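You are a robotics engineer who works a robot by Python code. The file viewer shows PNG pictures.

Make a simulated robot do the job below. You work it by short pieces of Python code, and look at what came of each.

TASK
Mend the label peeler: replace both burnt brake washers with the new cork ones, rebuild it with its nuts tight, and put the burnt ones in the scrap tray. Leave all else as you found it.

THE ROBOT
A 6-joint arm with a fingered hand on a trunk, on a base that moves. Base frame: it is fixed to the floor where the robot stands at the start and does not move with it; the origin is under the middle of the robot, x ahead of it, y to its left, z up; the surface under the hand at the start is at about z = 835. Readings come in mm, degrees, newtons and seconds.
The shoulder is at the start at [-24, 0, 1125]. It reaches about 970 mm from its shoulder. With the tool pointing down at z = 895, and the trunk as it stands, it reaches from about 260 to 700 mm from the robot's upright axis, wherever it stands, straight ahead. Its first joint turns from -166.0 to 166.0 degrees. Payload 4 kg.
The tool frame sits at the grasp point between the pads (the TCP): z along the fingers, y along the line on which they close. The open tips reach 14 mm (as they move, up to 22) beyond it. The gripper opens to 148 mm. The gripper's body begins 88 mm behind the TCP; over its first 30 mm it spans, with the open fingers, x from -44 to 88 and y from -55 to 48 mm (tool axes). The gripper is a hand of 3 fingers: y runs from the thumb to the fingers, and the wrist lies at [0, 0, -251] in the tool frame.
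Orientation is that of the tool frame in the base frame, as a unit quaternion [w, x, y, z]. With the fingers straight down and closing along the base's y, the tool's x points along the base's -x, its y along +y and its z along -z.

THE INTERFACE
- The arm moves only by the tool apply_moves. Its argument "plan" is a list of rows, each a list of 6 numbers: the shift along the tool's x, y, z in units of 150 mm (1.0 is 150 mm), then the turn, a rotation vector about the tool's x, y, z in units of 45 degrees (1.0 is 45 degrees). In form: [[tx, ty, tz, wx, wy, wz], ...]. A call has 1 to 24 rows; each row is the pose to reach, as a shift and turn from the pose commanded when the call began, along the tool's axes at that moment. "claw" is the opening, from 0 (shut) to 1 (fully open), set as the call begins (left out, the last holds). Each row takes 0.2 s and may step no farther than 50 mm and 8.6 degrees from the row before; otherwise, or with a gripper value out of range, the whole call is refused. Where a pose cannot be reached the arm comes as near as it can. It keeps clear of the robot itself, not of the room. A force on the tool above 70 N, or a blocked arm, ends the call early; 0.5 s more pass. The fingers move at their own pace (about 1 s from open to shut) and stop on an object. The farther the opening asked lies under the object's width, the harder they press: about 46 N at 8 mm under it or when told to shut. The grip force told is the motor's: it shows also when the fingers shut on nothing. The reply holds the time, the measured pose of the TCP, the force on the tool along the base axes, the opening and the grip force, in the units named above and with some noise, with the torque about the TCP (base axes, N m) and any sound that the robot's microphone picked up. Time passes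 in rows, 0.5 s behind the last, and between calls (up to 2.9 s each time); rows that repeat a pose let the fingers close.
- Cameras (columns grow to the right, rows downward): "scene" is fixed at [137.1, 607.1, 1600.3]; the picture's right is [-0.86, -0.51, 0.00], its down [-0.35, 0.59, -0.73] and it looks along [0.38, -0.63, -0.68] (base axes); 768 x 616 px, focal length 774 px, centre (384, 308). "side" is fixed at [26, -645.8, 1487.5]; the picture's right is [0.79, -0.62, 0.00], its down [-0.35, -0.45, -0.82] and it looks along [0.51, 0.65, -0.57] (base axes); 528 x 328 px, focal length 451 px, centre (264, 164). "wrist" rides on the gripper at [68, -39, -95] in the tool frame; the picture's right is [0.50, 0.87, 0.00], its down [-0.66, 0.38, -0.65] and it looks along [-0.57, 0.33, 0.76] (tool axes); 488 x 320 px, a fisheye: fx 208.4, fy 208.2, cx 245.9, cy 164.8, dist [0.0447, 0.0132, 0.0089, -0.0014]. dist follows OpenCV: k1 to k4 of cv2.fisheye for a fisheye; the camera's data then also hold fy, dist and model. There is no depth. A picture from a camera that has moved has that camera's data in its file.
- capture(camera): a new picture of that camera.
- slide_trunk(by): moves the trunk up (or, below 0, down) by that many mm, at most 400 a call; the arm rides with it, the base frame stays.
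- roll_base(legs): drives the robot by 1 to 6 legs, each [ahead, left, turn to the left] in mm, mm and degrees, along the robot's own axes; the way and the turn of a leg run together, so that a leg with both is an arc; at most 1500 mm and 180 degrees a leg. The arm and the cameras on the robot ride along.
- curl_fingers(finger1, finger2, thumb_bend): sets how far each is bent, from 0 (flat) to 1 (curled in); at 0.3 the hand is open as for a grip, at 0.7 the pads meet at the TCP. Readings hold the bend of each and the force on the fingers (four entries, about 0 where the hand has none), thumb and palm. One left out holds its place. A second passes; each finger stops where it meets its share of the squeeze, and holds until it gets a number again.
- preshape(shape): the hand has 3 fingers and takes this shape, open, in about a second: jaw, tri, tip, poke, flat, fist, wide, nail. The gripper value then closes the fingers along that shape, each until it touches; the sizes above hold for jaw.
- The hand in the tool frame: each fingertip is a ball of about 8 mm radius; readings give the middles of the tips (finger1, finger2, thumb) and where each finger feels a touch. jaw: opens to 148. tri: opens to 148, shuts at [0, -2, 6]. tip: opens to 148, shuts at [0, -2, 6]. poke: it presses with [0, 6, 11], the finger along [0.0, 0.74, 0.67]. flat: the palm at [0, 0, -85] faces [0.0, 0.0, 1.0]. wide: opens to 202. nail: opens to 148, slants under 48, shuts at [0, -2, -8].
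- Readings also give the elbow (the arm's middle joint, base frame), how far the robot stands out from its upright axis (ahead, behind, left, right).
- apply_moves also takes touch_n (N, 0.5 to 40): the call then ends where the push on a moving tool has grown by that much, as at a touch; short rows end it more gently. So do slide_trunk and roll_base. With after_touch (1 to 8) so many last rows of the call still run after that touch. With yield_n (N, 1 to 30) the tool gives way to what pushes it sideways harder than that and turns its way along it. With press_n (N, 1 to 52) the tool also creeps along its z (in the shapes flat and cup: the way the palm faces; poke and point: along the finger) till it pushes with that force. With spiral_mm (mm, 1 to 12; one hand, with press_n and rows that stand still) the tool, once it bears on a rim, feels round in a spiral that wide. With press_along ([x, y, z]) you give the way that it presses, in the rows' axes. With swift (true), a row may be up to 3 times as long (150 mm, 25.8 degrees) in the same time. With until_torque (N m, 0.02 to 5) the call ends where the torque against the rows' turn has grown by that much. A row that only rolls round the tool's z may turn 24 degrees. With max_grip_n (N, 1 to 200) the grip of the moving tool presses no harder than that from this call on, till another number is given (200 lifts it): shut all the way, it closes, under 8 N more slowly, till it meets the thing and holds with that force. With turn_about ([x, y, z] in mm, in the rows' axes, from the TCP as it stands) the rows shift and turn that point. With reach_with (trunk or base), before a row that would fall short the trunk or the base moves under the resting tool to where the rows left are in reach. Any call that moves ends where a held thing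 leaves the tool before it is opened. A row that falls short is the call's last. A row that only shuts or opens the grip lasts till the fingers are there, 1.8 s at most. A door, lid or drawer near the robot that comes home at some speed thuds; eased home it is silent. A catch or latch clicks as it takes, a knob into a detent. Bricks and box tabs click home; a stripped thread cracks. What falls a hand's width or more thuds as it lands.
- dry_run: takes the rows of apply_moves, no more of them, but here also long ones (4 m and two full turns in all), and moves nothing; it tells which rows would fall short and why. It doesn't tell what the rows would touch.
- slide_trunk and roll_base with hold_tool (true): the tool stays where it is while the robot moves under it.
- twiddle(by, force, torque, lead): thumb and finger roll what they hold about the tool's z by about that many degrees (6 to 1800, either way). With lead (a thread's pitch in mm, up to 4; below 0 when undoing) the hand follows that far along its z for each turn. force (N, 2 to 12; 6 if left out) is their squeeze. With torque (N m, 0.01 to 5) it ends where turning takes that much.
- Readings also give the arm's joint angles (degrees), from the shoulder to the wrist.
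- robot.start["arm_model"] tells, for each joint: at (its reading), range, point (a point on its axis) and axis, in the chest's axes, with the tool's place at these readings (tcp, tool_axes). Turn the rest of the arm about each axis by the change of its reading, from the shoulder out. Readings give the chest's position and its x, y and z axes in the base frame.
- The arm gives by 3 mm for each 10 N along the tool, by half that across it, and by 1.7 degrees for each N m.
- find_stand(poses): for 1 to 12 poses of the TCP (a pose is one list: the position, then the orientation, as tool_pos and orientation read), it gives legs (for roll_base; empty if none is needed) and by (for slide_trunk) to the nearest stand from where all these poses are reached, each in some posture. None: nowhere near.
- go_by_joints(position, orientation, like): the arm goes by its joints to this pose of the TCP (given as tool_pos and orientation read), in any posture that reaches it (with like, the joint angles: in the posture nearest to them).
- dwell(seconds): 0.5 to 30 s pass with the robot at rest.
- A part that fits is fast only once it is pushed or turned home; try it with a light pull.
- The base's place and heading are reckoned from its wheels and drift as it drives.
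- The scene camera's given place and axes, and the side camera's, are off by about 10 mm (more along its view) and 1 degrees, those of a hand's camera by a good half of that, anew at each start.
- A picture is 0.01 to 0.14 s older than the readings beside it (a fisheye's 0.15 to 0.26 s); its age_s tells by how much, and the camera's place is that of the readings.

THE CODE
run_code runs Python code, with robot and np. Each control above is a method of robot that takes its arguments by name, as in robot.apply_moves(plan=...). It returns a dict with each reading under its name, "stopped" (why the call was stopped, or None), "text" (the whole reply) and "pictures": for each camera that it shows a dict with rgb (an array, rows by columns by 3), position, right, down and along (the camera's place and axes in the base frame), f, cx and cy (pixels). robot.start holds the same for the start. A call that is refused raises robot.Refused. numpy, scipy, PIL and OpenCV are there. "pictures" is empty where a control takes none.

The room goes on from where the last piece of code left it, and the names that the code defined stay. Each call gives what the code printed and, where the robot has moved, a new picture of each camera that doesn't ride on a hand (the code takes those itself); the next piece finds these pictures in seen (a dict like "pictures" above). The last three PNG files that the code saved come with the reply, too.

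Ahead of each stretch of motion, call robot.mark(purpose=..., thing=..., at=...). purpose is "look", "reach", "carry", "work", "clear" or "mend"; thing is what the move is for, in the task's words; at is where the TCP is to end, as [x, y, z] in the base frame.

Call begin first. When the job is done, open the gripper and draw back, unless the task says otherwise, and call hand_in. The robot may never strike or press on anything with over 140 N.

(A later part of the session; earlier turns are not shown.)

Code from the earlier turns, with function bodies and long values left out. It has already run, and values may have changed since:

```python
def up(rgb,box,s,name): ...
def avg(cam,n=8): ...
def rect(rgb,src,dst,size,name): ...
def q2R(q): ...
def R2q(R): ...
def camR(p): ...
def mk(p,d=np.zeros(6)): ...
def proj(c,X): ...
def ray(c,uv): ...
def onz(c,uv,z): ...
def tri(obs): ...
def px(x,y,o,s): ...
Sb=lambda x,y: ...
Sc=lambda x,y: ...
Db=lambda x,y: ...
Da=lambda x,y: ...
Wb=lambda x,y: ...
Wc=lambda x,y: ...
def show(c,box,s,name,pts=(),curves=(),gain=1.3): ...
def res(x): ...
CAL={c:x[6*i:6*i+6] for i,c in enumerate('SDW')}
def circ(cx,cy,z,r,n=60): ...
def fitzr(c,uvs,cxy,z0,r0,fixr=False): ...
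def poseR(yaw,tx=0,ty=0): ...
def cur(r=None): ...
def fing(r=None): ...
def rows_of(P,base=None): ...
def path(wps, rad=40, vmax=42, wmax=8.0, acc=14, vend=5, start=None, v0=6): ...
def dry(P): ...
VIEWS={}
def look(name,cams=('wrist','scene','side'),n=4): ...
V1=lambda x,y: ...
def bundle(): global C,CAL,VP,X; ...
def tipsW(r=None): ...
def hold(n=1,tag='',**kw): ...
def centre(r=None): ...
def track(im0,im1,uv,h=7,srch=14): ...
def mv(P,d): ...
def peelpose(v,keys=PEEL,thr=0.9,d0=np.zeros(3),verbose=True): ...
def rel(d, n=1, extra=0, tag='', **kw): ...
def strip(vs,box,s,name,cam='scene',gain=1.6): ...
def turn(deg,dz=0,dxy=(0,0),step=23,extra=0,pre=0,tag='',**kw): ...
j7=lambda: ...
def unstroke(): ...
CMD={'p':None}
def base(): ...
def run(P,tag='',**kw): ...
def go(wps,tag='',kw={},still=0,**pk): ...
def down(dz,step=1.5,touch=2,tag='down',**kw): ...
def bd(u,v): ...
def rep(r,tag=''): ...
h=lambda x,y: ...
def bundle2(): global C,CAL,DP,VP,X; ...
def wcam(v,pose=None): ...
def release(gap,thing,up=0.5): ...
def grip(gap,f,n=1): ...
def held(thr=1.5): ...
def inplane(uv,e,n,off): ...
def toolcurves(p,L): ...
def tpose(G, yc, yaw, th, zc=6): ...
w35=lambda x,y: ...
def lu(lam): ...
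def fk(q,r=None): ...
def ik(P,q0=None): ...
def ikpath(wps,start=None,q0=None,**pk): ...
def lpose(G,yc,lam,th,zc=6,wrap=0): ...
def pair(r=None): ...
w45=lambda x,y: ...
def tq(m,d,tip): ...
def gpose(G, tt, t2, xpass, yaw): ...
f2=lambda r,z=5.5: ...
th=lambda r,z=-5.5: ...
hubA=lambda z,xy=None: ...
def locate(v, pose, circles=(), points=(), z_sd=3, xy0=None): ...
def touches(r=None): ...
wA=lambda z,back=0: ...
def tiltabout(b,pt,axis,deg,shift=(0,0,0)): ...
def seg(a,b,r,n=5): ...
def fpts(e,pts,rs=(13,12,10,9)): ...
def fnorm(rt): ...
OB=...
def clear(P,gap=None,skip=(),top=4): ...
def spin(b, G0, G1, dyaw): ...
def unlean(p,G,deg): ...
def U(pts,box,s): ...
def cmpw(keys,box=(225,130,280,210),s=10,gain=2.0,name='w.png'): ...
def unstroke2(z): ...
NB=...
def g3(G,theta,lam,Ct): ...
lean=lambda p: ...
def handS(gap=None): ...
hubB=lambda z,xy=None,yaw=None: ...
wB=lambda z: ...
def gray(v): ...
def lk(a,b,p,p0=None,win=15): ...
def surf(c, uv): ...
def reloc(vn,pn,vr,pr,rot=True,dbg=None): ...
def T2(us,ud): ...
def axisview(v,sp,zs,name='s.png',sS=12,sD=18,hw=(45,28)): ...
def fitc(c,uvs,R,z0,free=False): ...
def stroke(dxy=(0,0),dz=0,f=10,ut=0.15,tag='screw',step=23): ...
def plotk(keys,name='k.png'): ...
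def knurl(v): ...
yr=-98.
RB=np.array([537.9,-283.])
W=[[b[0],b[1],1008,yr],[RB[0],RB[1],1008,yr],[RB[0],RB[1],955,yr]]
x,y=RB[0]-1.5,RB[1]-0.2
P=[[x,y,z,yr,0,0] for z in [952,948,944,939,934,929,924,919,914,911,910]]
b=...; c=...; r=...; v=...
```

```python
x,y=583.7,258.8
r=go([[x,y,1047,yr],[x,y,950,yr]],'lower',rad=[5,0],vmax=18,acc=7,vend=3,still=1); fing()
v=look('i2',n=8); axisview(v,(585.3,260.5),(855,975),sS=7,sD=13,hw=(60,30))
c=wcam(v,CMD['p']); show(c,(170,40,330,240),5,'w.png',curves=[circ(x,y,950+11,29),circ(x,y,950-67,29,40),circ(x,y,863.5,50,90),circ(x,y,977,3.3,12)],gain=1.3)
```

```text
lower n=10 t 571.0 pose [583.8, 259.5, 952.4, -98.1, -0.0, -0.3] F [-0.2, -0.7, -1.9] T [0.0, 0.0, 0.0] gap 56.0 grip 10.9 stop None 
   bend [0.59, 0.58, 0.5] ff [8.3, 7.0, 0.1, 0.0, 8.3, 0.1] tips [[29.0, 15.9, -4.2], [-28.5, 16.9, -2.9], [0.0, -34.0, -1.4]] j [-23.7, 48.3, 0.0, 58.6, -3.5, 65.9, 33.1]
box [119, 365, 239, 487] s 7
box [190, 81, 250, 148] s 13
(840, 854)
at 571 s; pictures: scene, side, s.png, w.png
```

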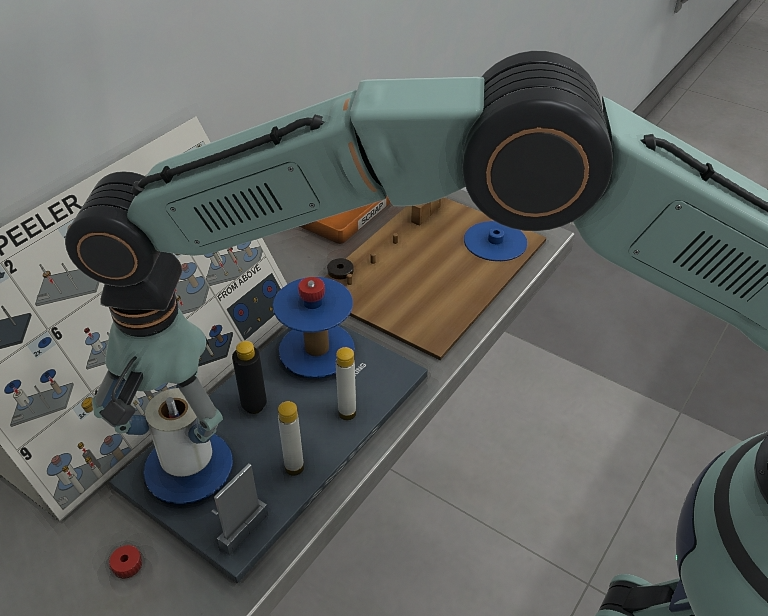

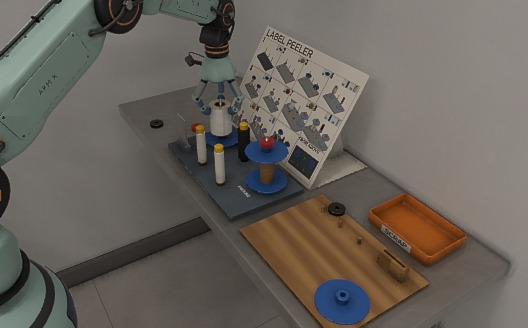

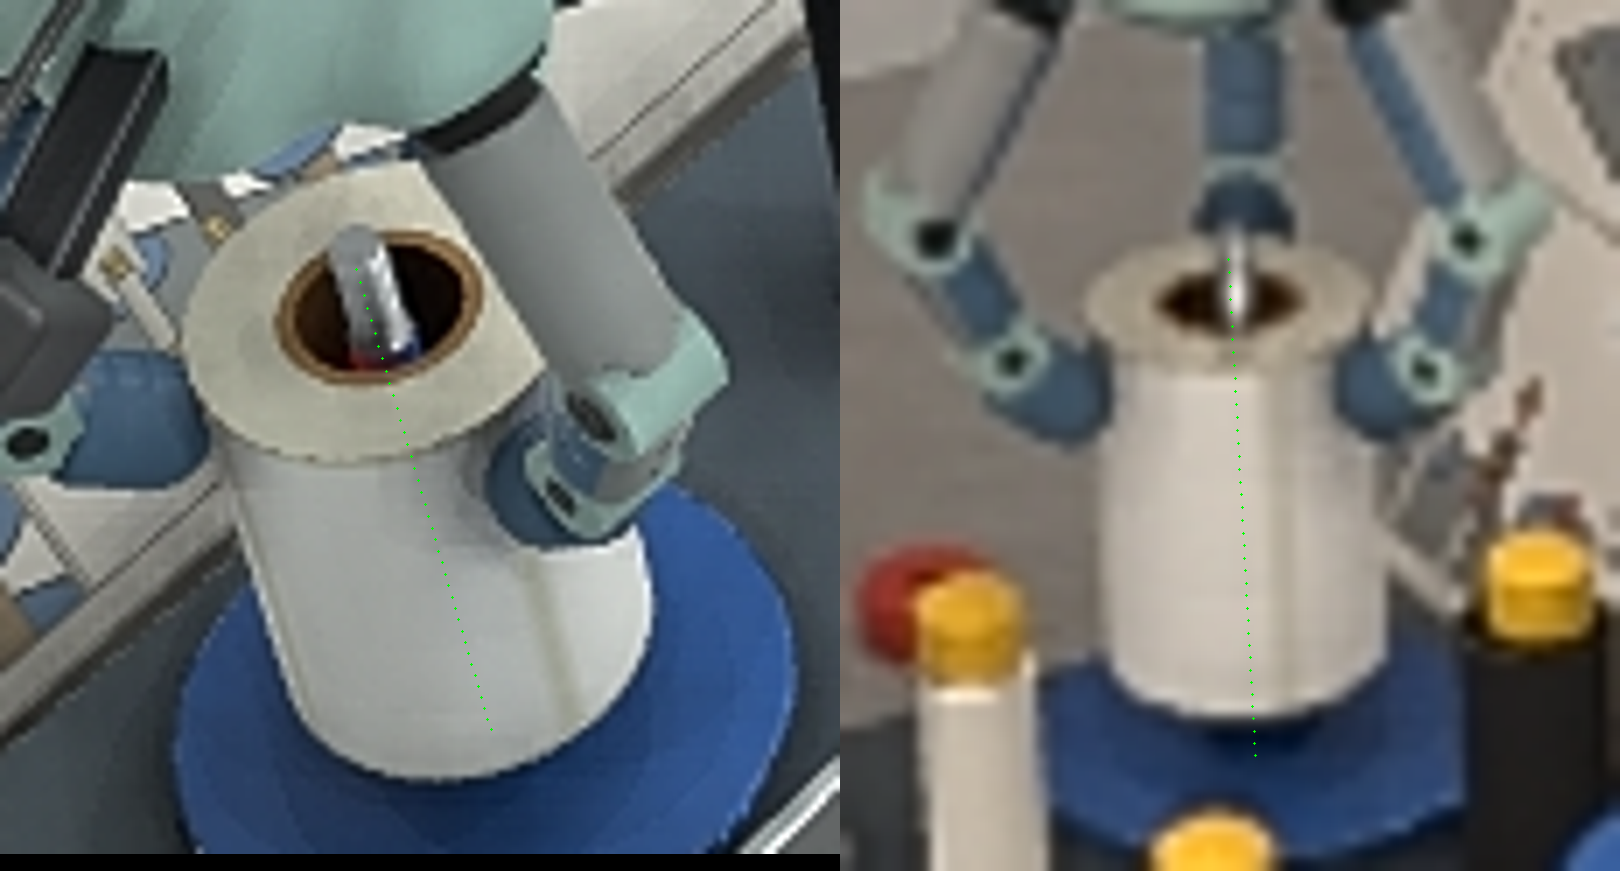

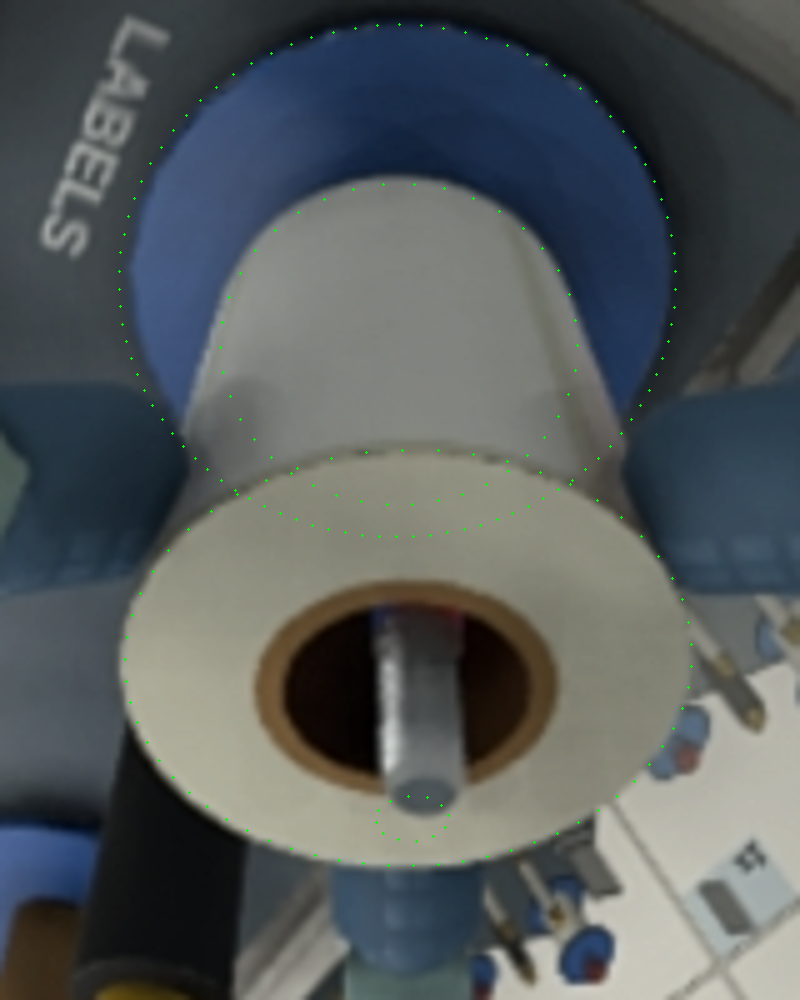

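```python
x,y=585.3,258.8
P=[[x,y,z,yr,0,0] for z in [948.5,946.5,944.5,942.5,940.5,938,935,932.5,930.5,929,927.5,926,924.5]]
r=run(P,'seat',touch_n=3.5); fing(); touches()
v=look('i3',n=6); axisview(v,(585.3,260.5),(855,975),sS=7,sD=13,hw=(60,30))
cmpw(['i2','i3'],box=(170,40,330,260),s=4,gain=1.4)
```

```text
seat t 574.0 pose [586.2, 260.6, 931.5, -98.3, 0.1, -0.3] F [-0.2, 0.2, -1.1] T [0.02, 0.0, 0.0] gap 55.8 grip 11.2 stop stopped in row 13: the force on the tool changed by as much as was asked; the commanded pose now lies on the row's line, as far along as the tool got {'stopped in row 13': "the force on the tool changed by as much as was asked; the commanded pose now lies on the row's line, as far along as the tool got"}
   bend [0.59, 0.58, 0.5] ff [8.3, 7.4, 0.0, 0.1, 8.1, 0.1] tips [[29.0, 15.9, -4.2], [-28.5, 16.9, -2.9], [0.0, -34.0, -1.4]] j [-23.6, 49.9, 0.0, 59.1, -3.6, 63.7, 33.2]
    f1 touch world [603.7 282.1 935.9] rel tip [-2.4 -4.9 -0. ]
    f2 touch world [596.6 233.6 934.5] rel tip [-2.2  3.7  0.1]
    th touch world [557.6 265.4 932.5] rel tip [ 5.  -0.1 -0.2]
box [119, 365, 239, 487] s 7
box [190, 81, 250, 148] s 13
(840, 854)
at 574 s; pictures: scene, side, s.png, w.png
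```

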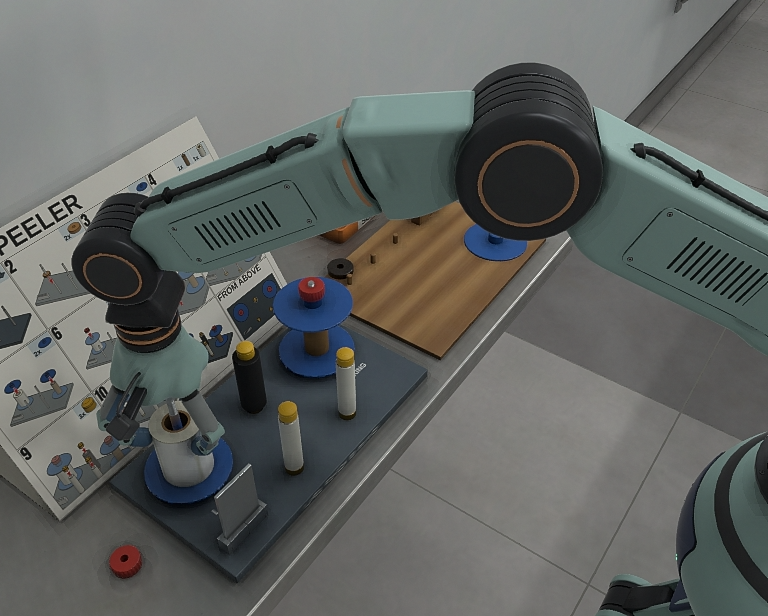

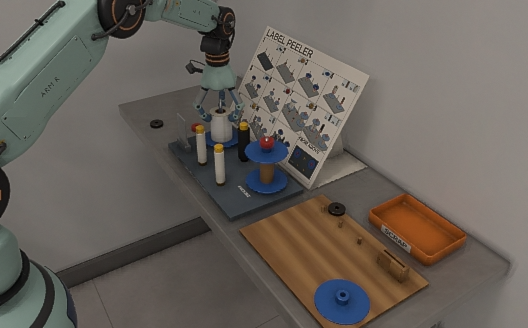

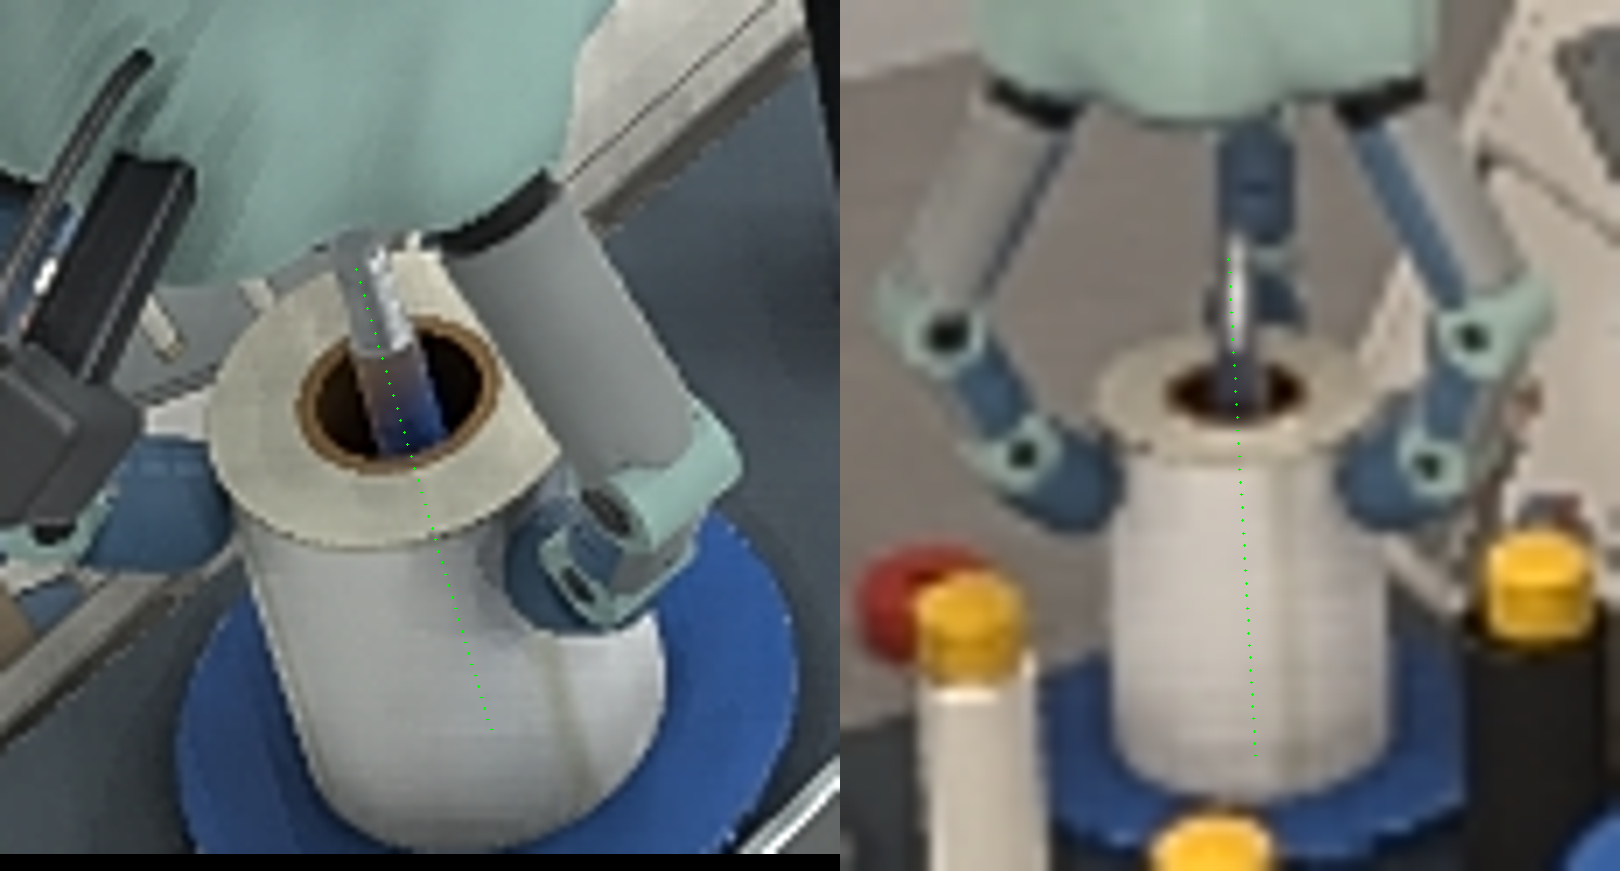

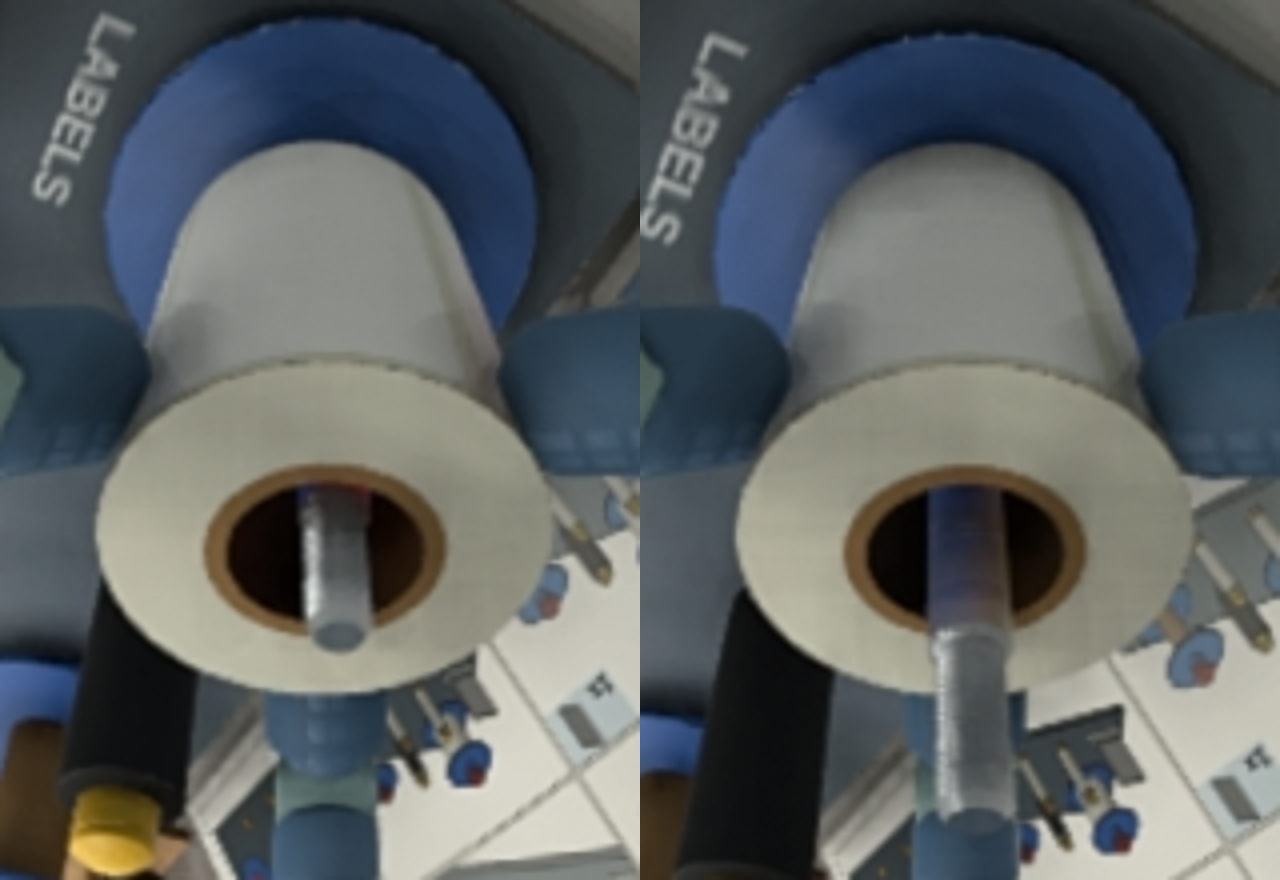

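```python
OB.pop('roll'); OB['rollB']=(585.3,260.5,29,942)
CMD['p']=None; b=base(); b[4:]=[0.05,-0.3]; CMD['p']=b
release(73,'label roll',up=0.5)
b=base(); FB1=np.array([458.2,-321.0])
W=[[b[0],b[1],1022,yr],[FB1[0],FB1[1],1022,yr],[FB1[0],FB1[1],880,yr]]
P=path(W,start=b,rad=[22,100,0]); print(len(P),clear(P[3:],gap=73,skip=('FB1','FB1h')),clear([np.r_[FB1,845,yr,0,0]],gap='26',skip=('FB1','FB1h')))
robot.mark(purpose='reach',thing='upper flange of the labels reel',at=[FB1[0],FB1[1],846])
r=run(list(P)+[P[-1]],'to FB1'); fing()
v=look('i4'); c=wcam(v,CMD['p'])
show(c,(170,50,330,200),7,'w.png',curves=[circ(FB1[0],FB1[1],859.5,12),circ(FB1[0],FB1[1],859.5,5.5,20),circ(FB1[0],FB1[1],845.5,50,120)],gain=1.5)
```

```text
open t 575.3 pose [586.3, 260.5, 931.5, -98.3, 0.1, -0.3] F [0.0, 0.1, -0.3] T [0.0, -0.01, 0.01] gap 72.5 grip 0.0 stop None 
22 [('spA', (28.3, 29)), ('spB', (32.0, 14)), ('nutAs', (32.0, 29)), ('hubA', (47.0, 29))] [('blk0', (75.4, 4)), ('blk1', (77.5, 4)), ('blk2', (80.2, 4)), ('blk3', (83.4, 4))]
to FB1 t 580.1 pose [460.5, -322.7, 877.3, -97.5, 0.2, 0.1] F [0.6, 0.0, -0.2] T [-0.02, 0.0, 0.01] gap 72.4 grip 0.0 stop None 
   bend [0.5, 0.5, 0.5] ff [0.0, 0.1, 0.0, 0.0, 0.0, 0.0] tips [[39.4, 21.7, 5.5], [-38.4, 21.4, 5.6], [0.2, -45.4, 5.7]] j [33.9, 42.9, 0.0, 84.9, 6.1, 46.1, -30.3]
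at 580 s; pictures: scene, side, w.png
```

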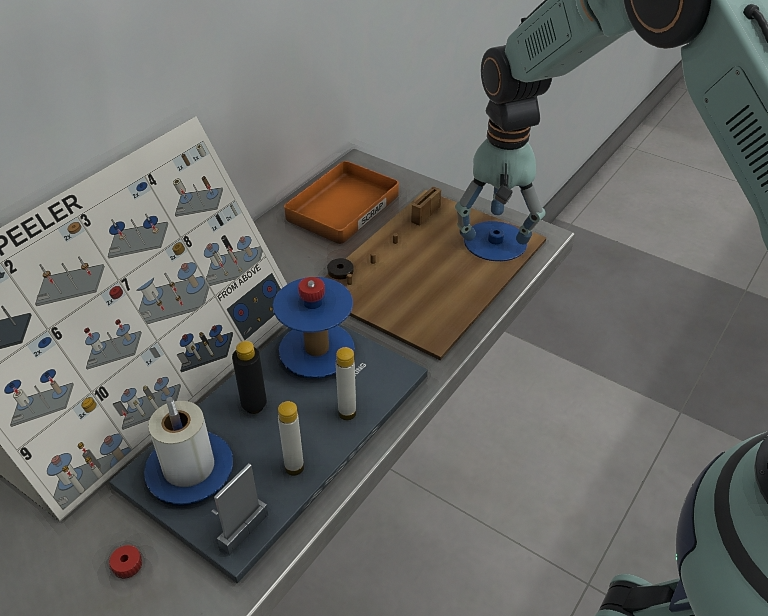

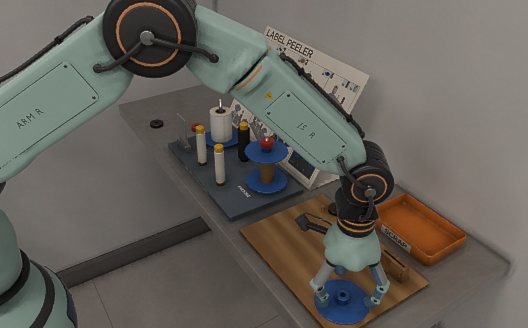

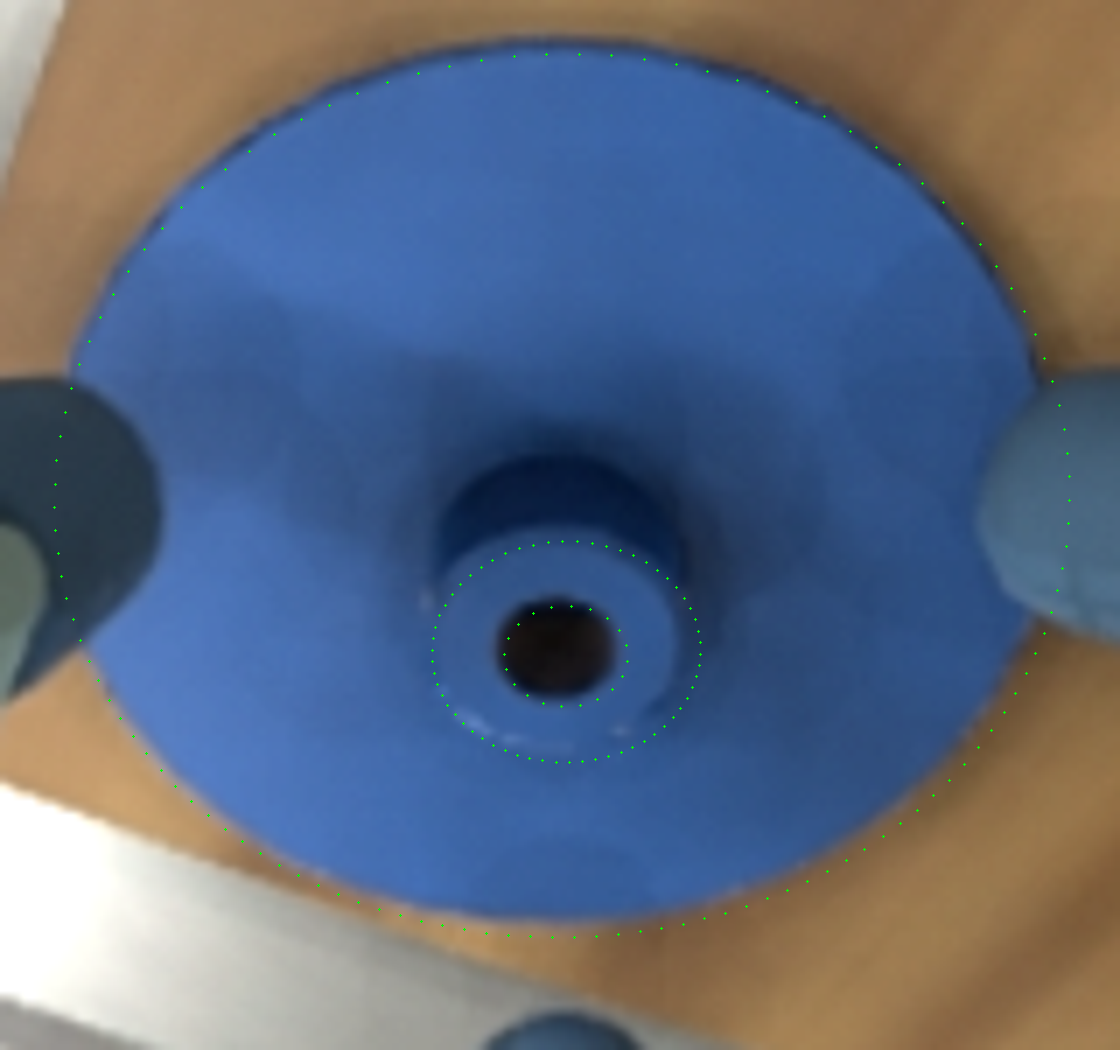

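```python
x,y=FB1[0]-1.2,FB1[1]+0.6
P=[[x,y,z,yr,0,0] for z in [878,875,871,867,862,857,853,850.5,849,847.5,846,844.5,843,841.5,840]]
r=run(P,'down',touch_n=2.5,claw=34/148,max_grip_n=9); touches()
if r['stopped'] and r['tool_pos'][2]<850:
    r=grip(9,9); touches()
    if held(2.0):
        robot.mark(purpose='carry',thing='upper flange of the labels reel',at=[585.3,260.5,946])
        b=base()
        W=[[b[0],b[1],1012,yr],[585.3,260.5,1012,yr],[585.3,260.5,993,yr]]
        P=path(W,start=b,rad=[80,14,0],vmax=42,acc=10,v0=4); print(len(P))
        r=run(list(P)+[P[-1]]*(len(P)<24),'carry'); fing(); touches(); print(centre())
        v=look('i5',n=8); cmpw(['h5','i5'],box=(170,60,330,230),s=4,gain=1.6); axisview(v,(585.3,260.5),(900,1015),sS=9,sD=16,hw=(55,24))
```

```text
down t 583.0 pose [460.7, -322.1, 846.8, -97.5, 0.3, -0.0] F [-0.2, -0.3, 0.5] T [0.02, -0.03, 0.06] gap 34.2 grip 0.1 stop stopped in row 12: the force on the tool changed by as much as was asked; the commanded pose now lies on the row's line, as far along as the tool got {'stopped in row 12': "the force on the tool changed by as much as was asked; the commanded pose now lies on the row's line, as far along as the tool got"}
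    f1 touch world [ 472.2 -305.4  846.8] rel tip [-3.7 -3.9 -7.8]
grip t 583.7 pose [460.5, -321.9, 846.3, -97.5, 0.3, -0.0] F [0.4, 0.4, 0.2] T [-0.02, -0.01, 0.0] gap 21.9 grip 6.5 stop None {'mean force': [0.21, -0.38, 1.62]}
   bend [0.71, 0.71, 0.57] ff [2.4, 2.6, 0.0, 0.0, 1.9, 0.0] tips [[15.5, 9.3, -8.1], [-15.1, 9.0, -8.5], [-0.4, -18.5, -9.3]] j [33.7, 46.0, 0.0, 84.8, 6.4, 43.1, -30.5]
   centre [ 460.09 -321.6   854.93   18.06]
    f1 touch world [ 466.7 -311.   854.2] rel tip [-5.1 -3.2 -0.3]
    f2 touch world [ 464.1 -334.1  853.8] rel tip [-3.3  4.  -0.9]
    th touch world [ 447.3 -320.1  853.9] rel tip [ 5.2 -0.2 -1.7]
at 584 s; pictures: scene, side
```

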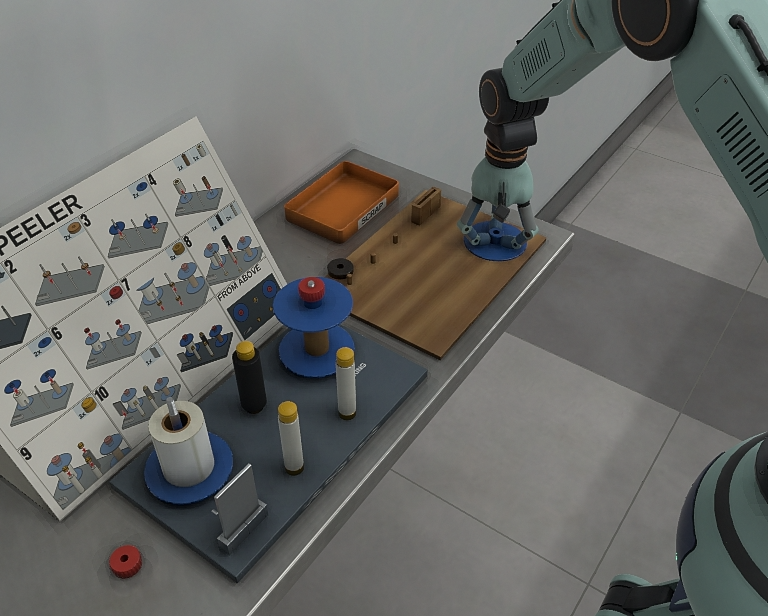

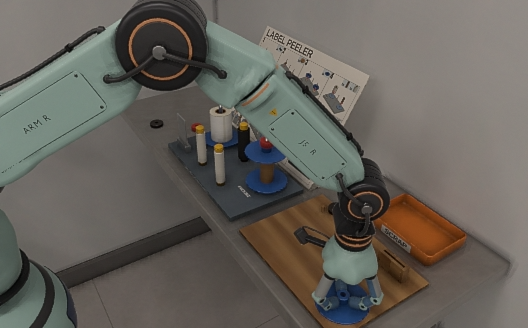

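```python
r=rep(robot.dwell(seconds=0.5),'dwell'); fing(); touches()
if held(2.5):
    robot.mark(purpose='carry',thing='upper flange of the labels reel',at=[585.3,260.5,946])
    b=base()
    W=[[b[0],b[1],1012,yr],[585.3,260.5,1012,yr],[585.3,260.5,993,yr]]
    P=path(W,start=b,rad=[80,14,0],vmax=42,acc=10,v0=4); print(len(P))
    r=run(list(P)+[P[-1]]*(len(P)<24),'carry'); fing(); touches(); print(centre())
    v=look('i5',n=8); cmpw(['h5','i5'],box=(170,60,330,230),s=4,gain=1.6); axisview(v,(585.3,260.5),(900,1015),sS=9,sD=16,hw=(55,24))
```

```text
dwell t 584.2 pose [460.7, -322.0, 846.3, -97.5, 0.3, -0.0] F [0.1, 0.4, 0.5] T [-0.01, 0.01, 0.04] gap 22.3 grip 6.3 stop None {'mean force': [0.17, 0.04, 0.14]}
   bend [0.71, 0.71, 0.57] ff [2.8, 2.9, 0.1, 0.0, 2.1, 0.0] tips [[15.5, 9.3, -8.1], [-14.9, 7.8, -9.9], [-0.4, -18.5, -9.3]] j [33.7, 46.0, 0.0, 84.8, 6.4, 43.1, -30.6]
    f1 touch world [ 467.2 -312.4  854.2] rel tip [-4.7 -4.5 -0.3]
    f2 touch world [ 463.4 -332.9  854.1] rel tip [-3.1  5.  -2. ]
    th touch world [ 447.5 -320.3  855.2] rel tip [ 5.2 -0.3 -0.4]
at 584 s; pictures: scene, side
```

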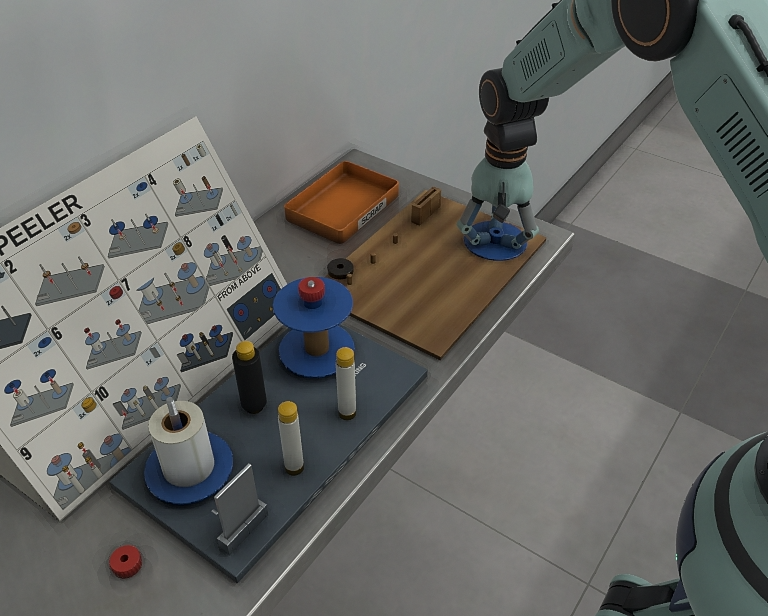

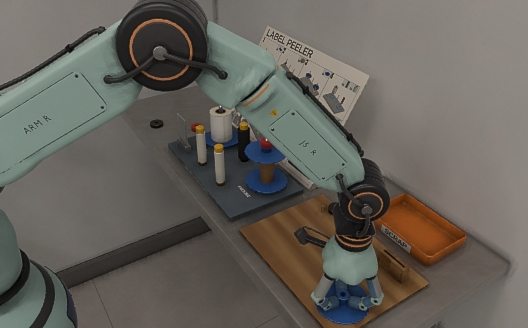

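```python
robot.mark(purpose='carry',thing='upper flange of the labels reel',at=[585.3,260.5,946])
b=base()
W=[[b[0],b[1],1012,yr],[585.3,260.5,1012,yr],[585.3,260.5,993,yr]]
P=path(W,start=b,rad=[80,14,0],vmax=44,acc=10,v0=3); print(len(P))
r=run(list(P)+[P[-1]]*(len(P)<24),'carry',max_grip_n=11); fing(); touches(); print(centre())
v=look('i5',n=8); cmpw(['h5','i5'],box=(170,60,330,230),s=4,gain=1.6); axisview(v,(585.3,260.5),(900,1015),sS=9,sD=16,hw=(55,24))
```

```text
22
carry t 588.9 pose [585.9, 262.6, 989.5, -98.1, -0.1, 0.3] F [0.5, 0.7, -0.9] T [0.0, -0.02, 0.0] gap 20.8 grip 7.1 stop None 
   bend [0.71, 0.71, 0.57] ff [4.5, 5.0, 0.0, 0.1, 5.6, 0.1] tips [[15.1, 8.2, -8.7], [-15.0, 7.5, -9.2], [0.9, -17.4, -8.9]] j [-23.9, 47.3, 0.0, 54.1, -3.3, 72.0, 32.9]
    f1 touch world [592.2 271.6 998.5] rel tip [-4.  -4.8  0.4]
    f2 touch world [588.1 251.1 997.6] rel tip [-3.1  4.4 -1.1]
    th touch world [572.5 264.5 998.3] rel tip [ 3.6 -1.4 -0.2]
[585.69 262.9  998.44  17.12]
box [117, 342, 227, 461] s 9
box [196, 71, 244, 132] s 16
(990, 1071)
at 589 s; pictures: scene, side, w.png, s.png
```

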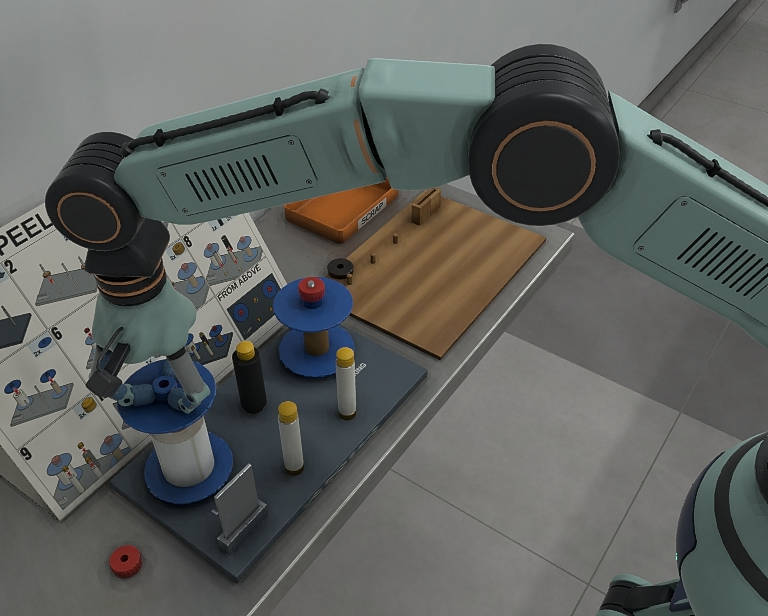

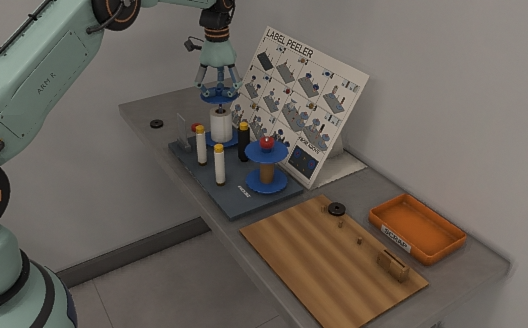

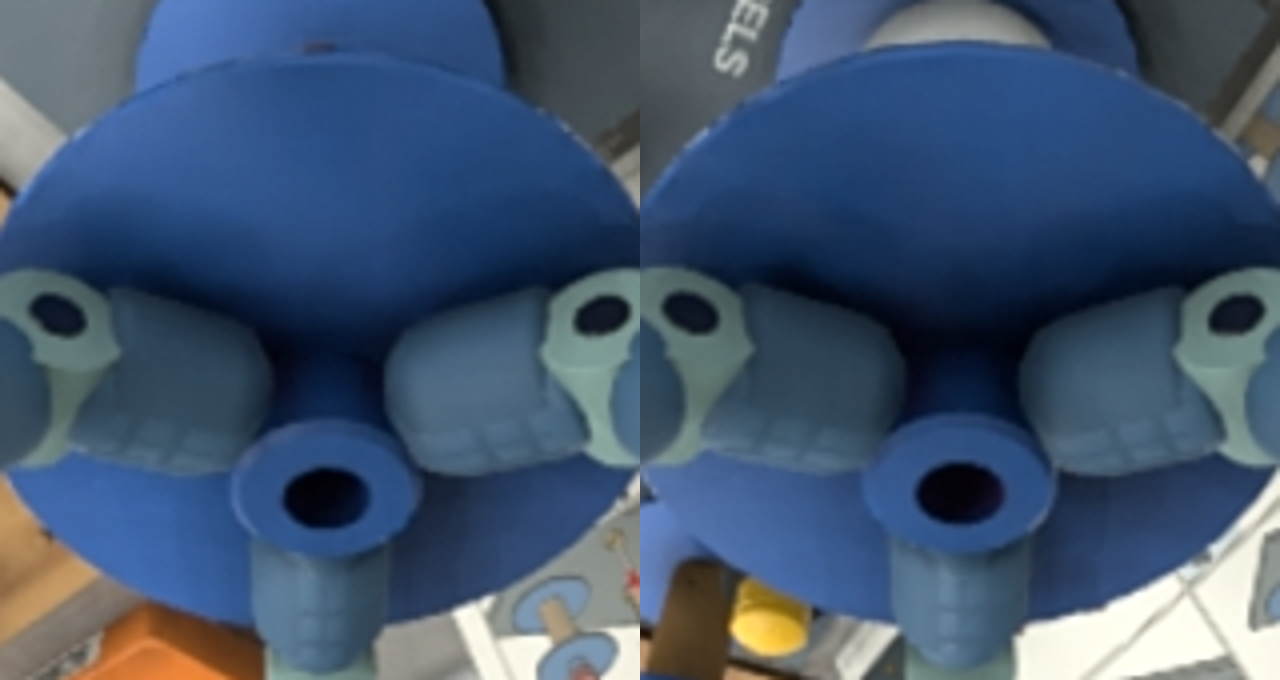

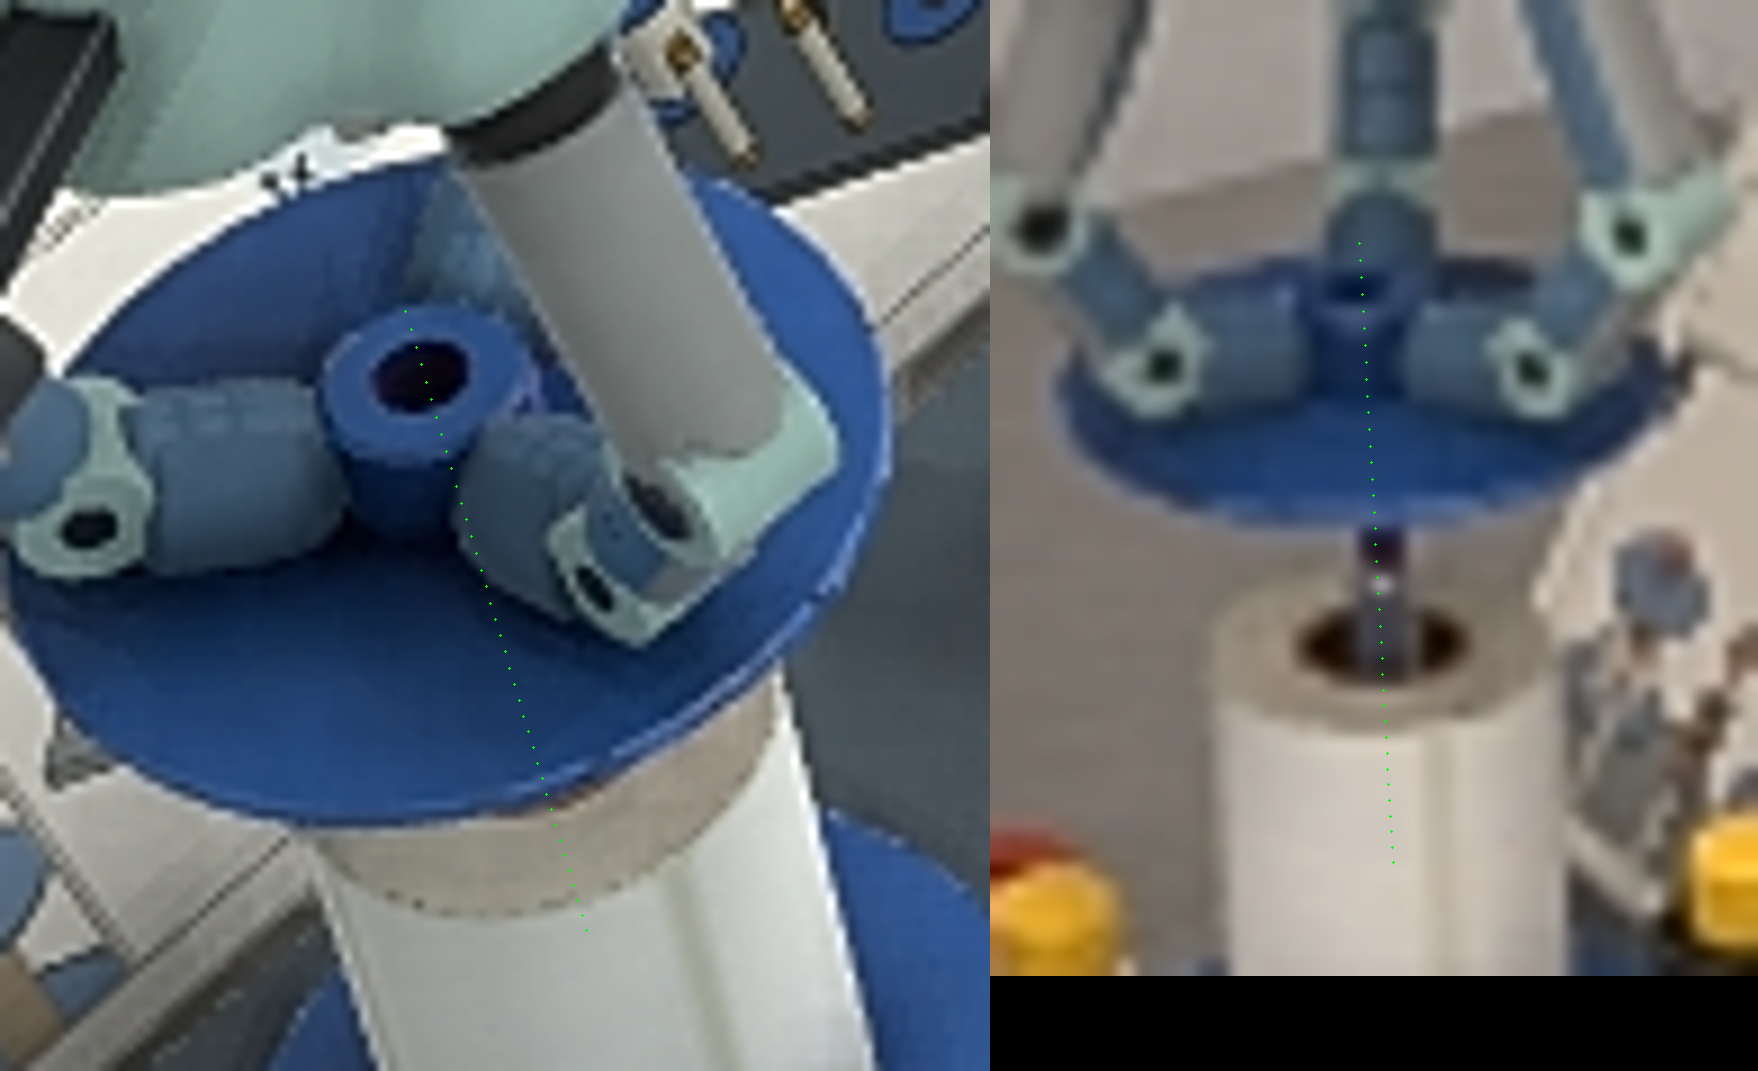

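```python
x,y=586.05,258.55
P=[[585.9,258.9,991,yr,0,0]]+[[x,y,z,yr,0,0] for z in [988,985,982,978,974,970,966,963,960,957,954,951,948.5,947,945.5,944,942.5,941]]
r=run(P,'thread',touch_n=4); fing(); touches()
v=look('i6',n=6); cmpw(['h7','i6'],box=(200,120,310,260),s=6,gain=1.8)
```

```text
thread t 592.9 pose [586.6, 258.4, 945.8, -98.1, -0.1, 0.3] F [0.3, -0.6, 0.2] T [0.03, -0.01, -0.02] gap 20.7 grip 10.1 stop stopped in row 17: the force on the tool changed by as much as was asked; the commanded pose now lies on the row's line, as far along as the tool got {'stopped in row 17': "the force on the tool changed by as much as was asked; the commanded pose now lies on the row's line, as far along as the tool got"}
   bend [0.71, 0.71, 0.57] ff [6.2, 6.6, 0.1, 0.0, 8.6, 0.1] tips [[14.9, 6.8, -8.9], [-15.0, 7.5, -9.2], [0.9, -17.4, -8.9]] j [-23.5, 49.7, 0.0, 57.1, -3.3, 66.7, 32.7]
    f1 touch world [591.  268.4 952.6] rel tip [-4.5 -3.8 -2.1]
    f2 touch world [588.7 246.7 953.4] rel tip [-3.2  4.2 -1.6]
    th touch world [573.6 259.7 953.4] rel tip [ 4.  -2.1 -1.4]
at 593 s; pictures: scene, side, w.png
```

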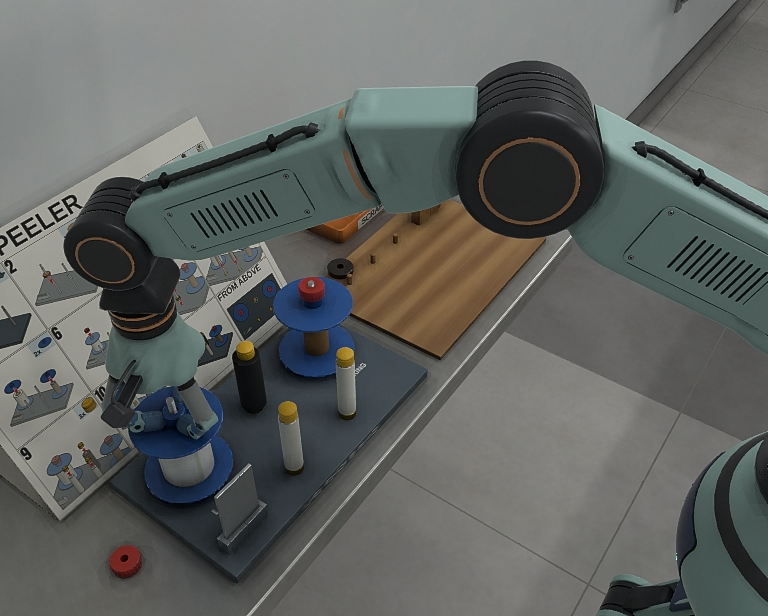

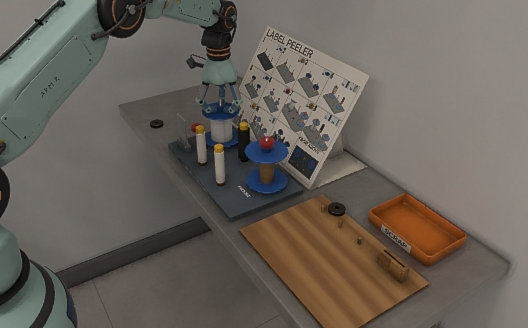

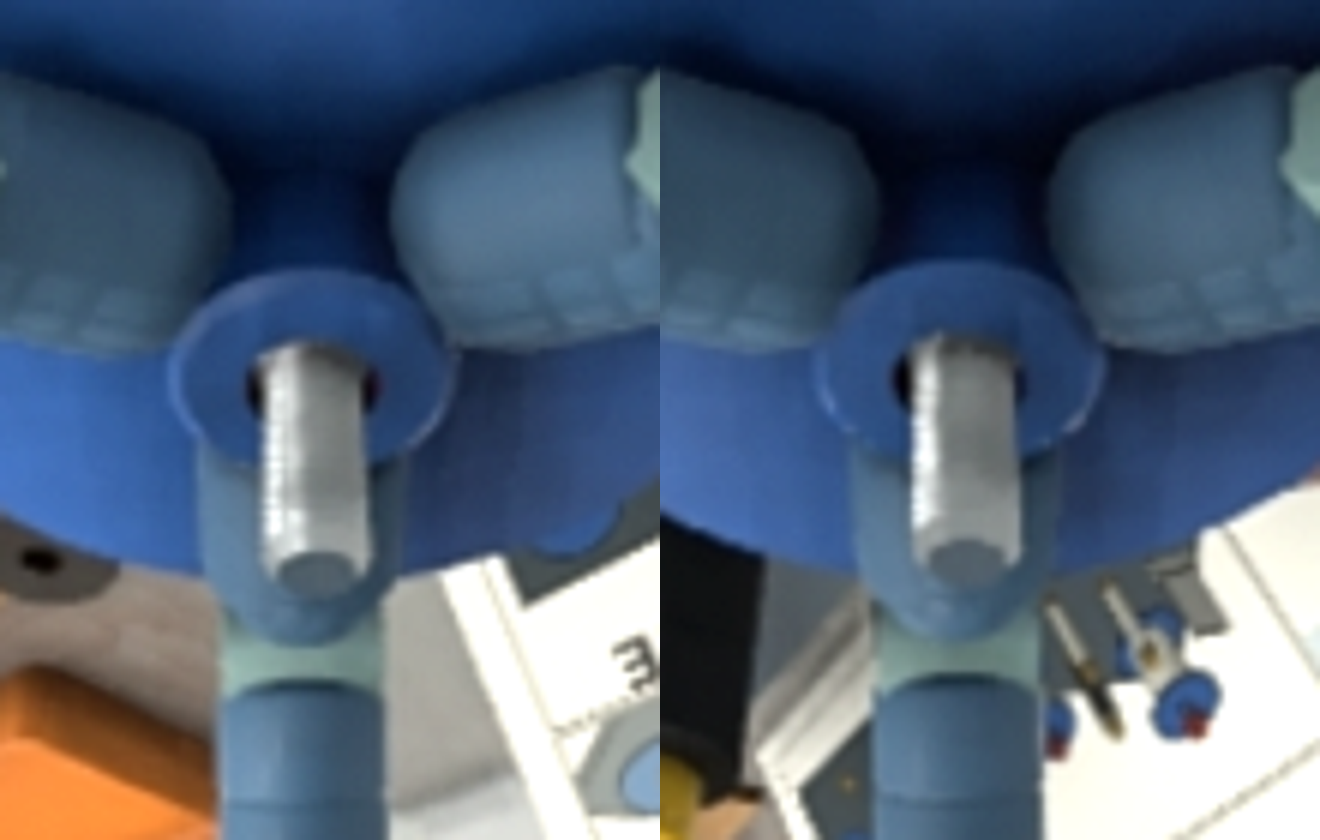

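```python
for k in ('FB1','FB1h','rollB'): OB.pop(k)
OB['reelB']=(585.3,260.5,50,946); OB['hubB']=(585.3,260.5,12,960)
S=mk(VIEWS['i5']['scene'],CAL['S']); D=mk(VIEWS['i5']['side'],CAL['D'])
a=show(S,(95,530,160,595),10,None,curves=[circ(NB[0],NB[1],851,16,30)]); a.save('s.png')
for y_ in (-60,-40,-20,0,20,40,60):
    print(y_,clear([np.r_[NB,835.5,y_,0,0]],gap='30',skip=('nutB',)))
for k,vv in VIEWS.items():
    p=cur(vv['r'])
    if np.hypot(p[0]-NB[0],p[1]-NB[1])<8: print(k,p.round(1).tolist())
```

```text
-60 [('hold5', (10.5, 34)), ('plate4', (12.5, 38)), ('plate3', (14.3, 37)), ('plate5', (18.6, 39))]
-40 [('plate4', (1.6, 38)), ('plate5', (1.7, 38)), ('plate3', (11.9, 37)), ('plate6', (12.0, 39))]
-20 [('plate5', (-3.5, 38)), ('plate6', (-3.5, 39)), ('reelB', (3.4, 34)), ('plate4', (7.9, 38))]
0 [('reelB', (-9.2, 34)), ('plate7', (-4.4, 39)), ('plate6', (-4.3, 39)), ('peel5', (4.9, 45))]
20 [('reelB', (-5.5, 34)), ('plate8', (-1.4, 38)), ('plate7', (-0.7, 38)), ('peel5', (8.4, 45))]
40 [('reelB', (-13.1, 45)), ('plate8', (7.7, 38)), ('plate9', (8.6, 38)), ('plate7', (15.8, 39))]
60 [('reelB', (-22.0, 45)), ('hubB', (7.2, 45)), ('hold5', (10.5, 4)), ('plate4', (12.5, 8))]
n7 [574.5, 378.1, 835.2, -59.9, 0.3, -0.2]
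at 593 s; pictures: s.png
```

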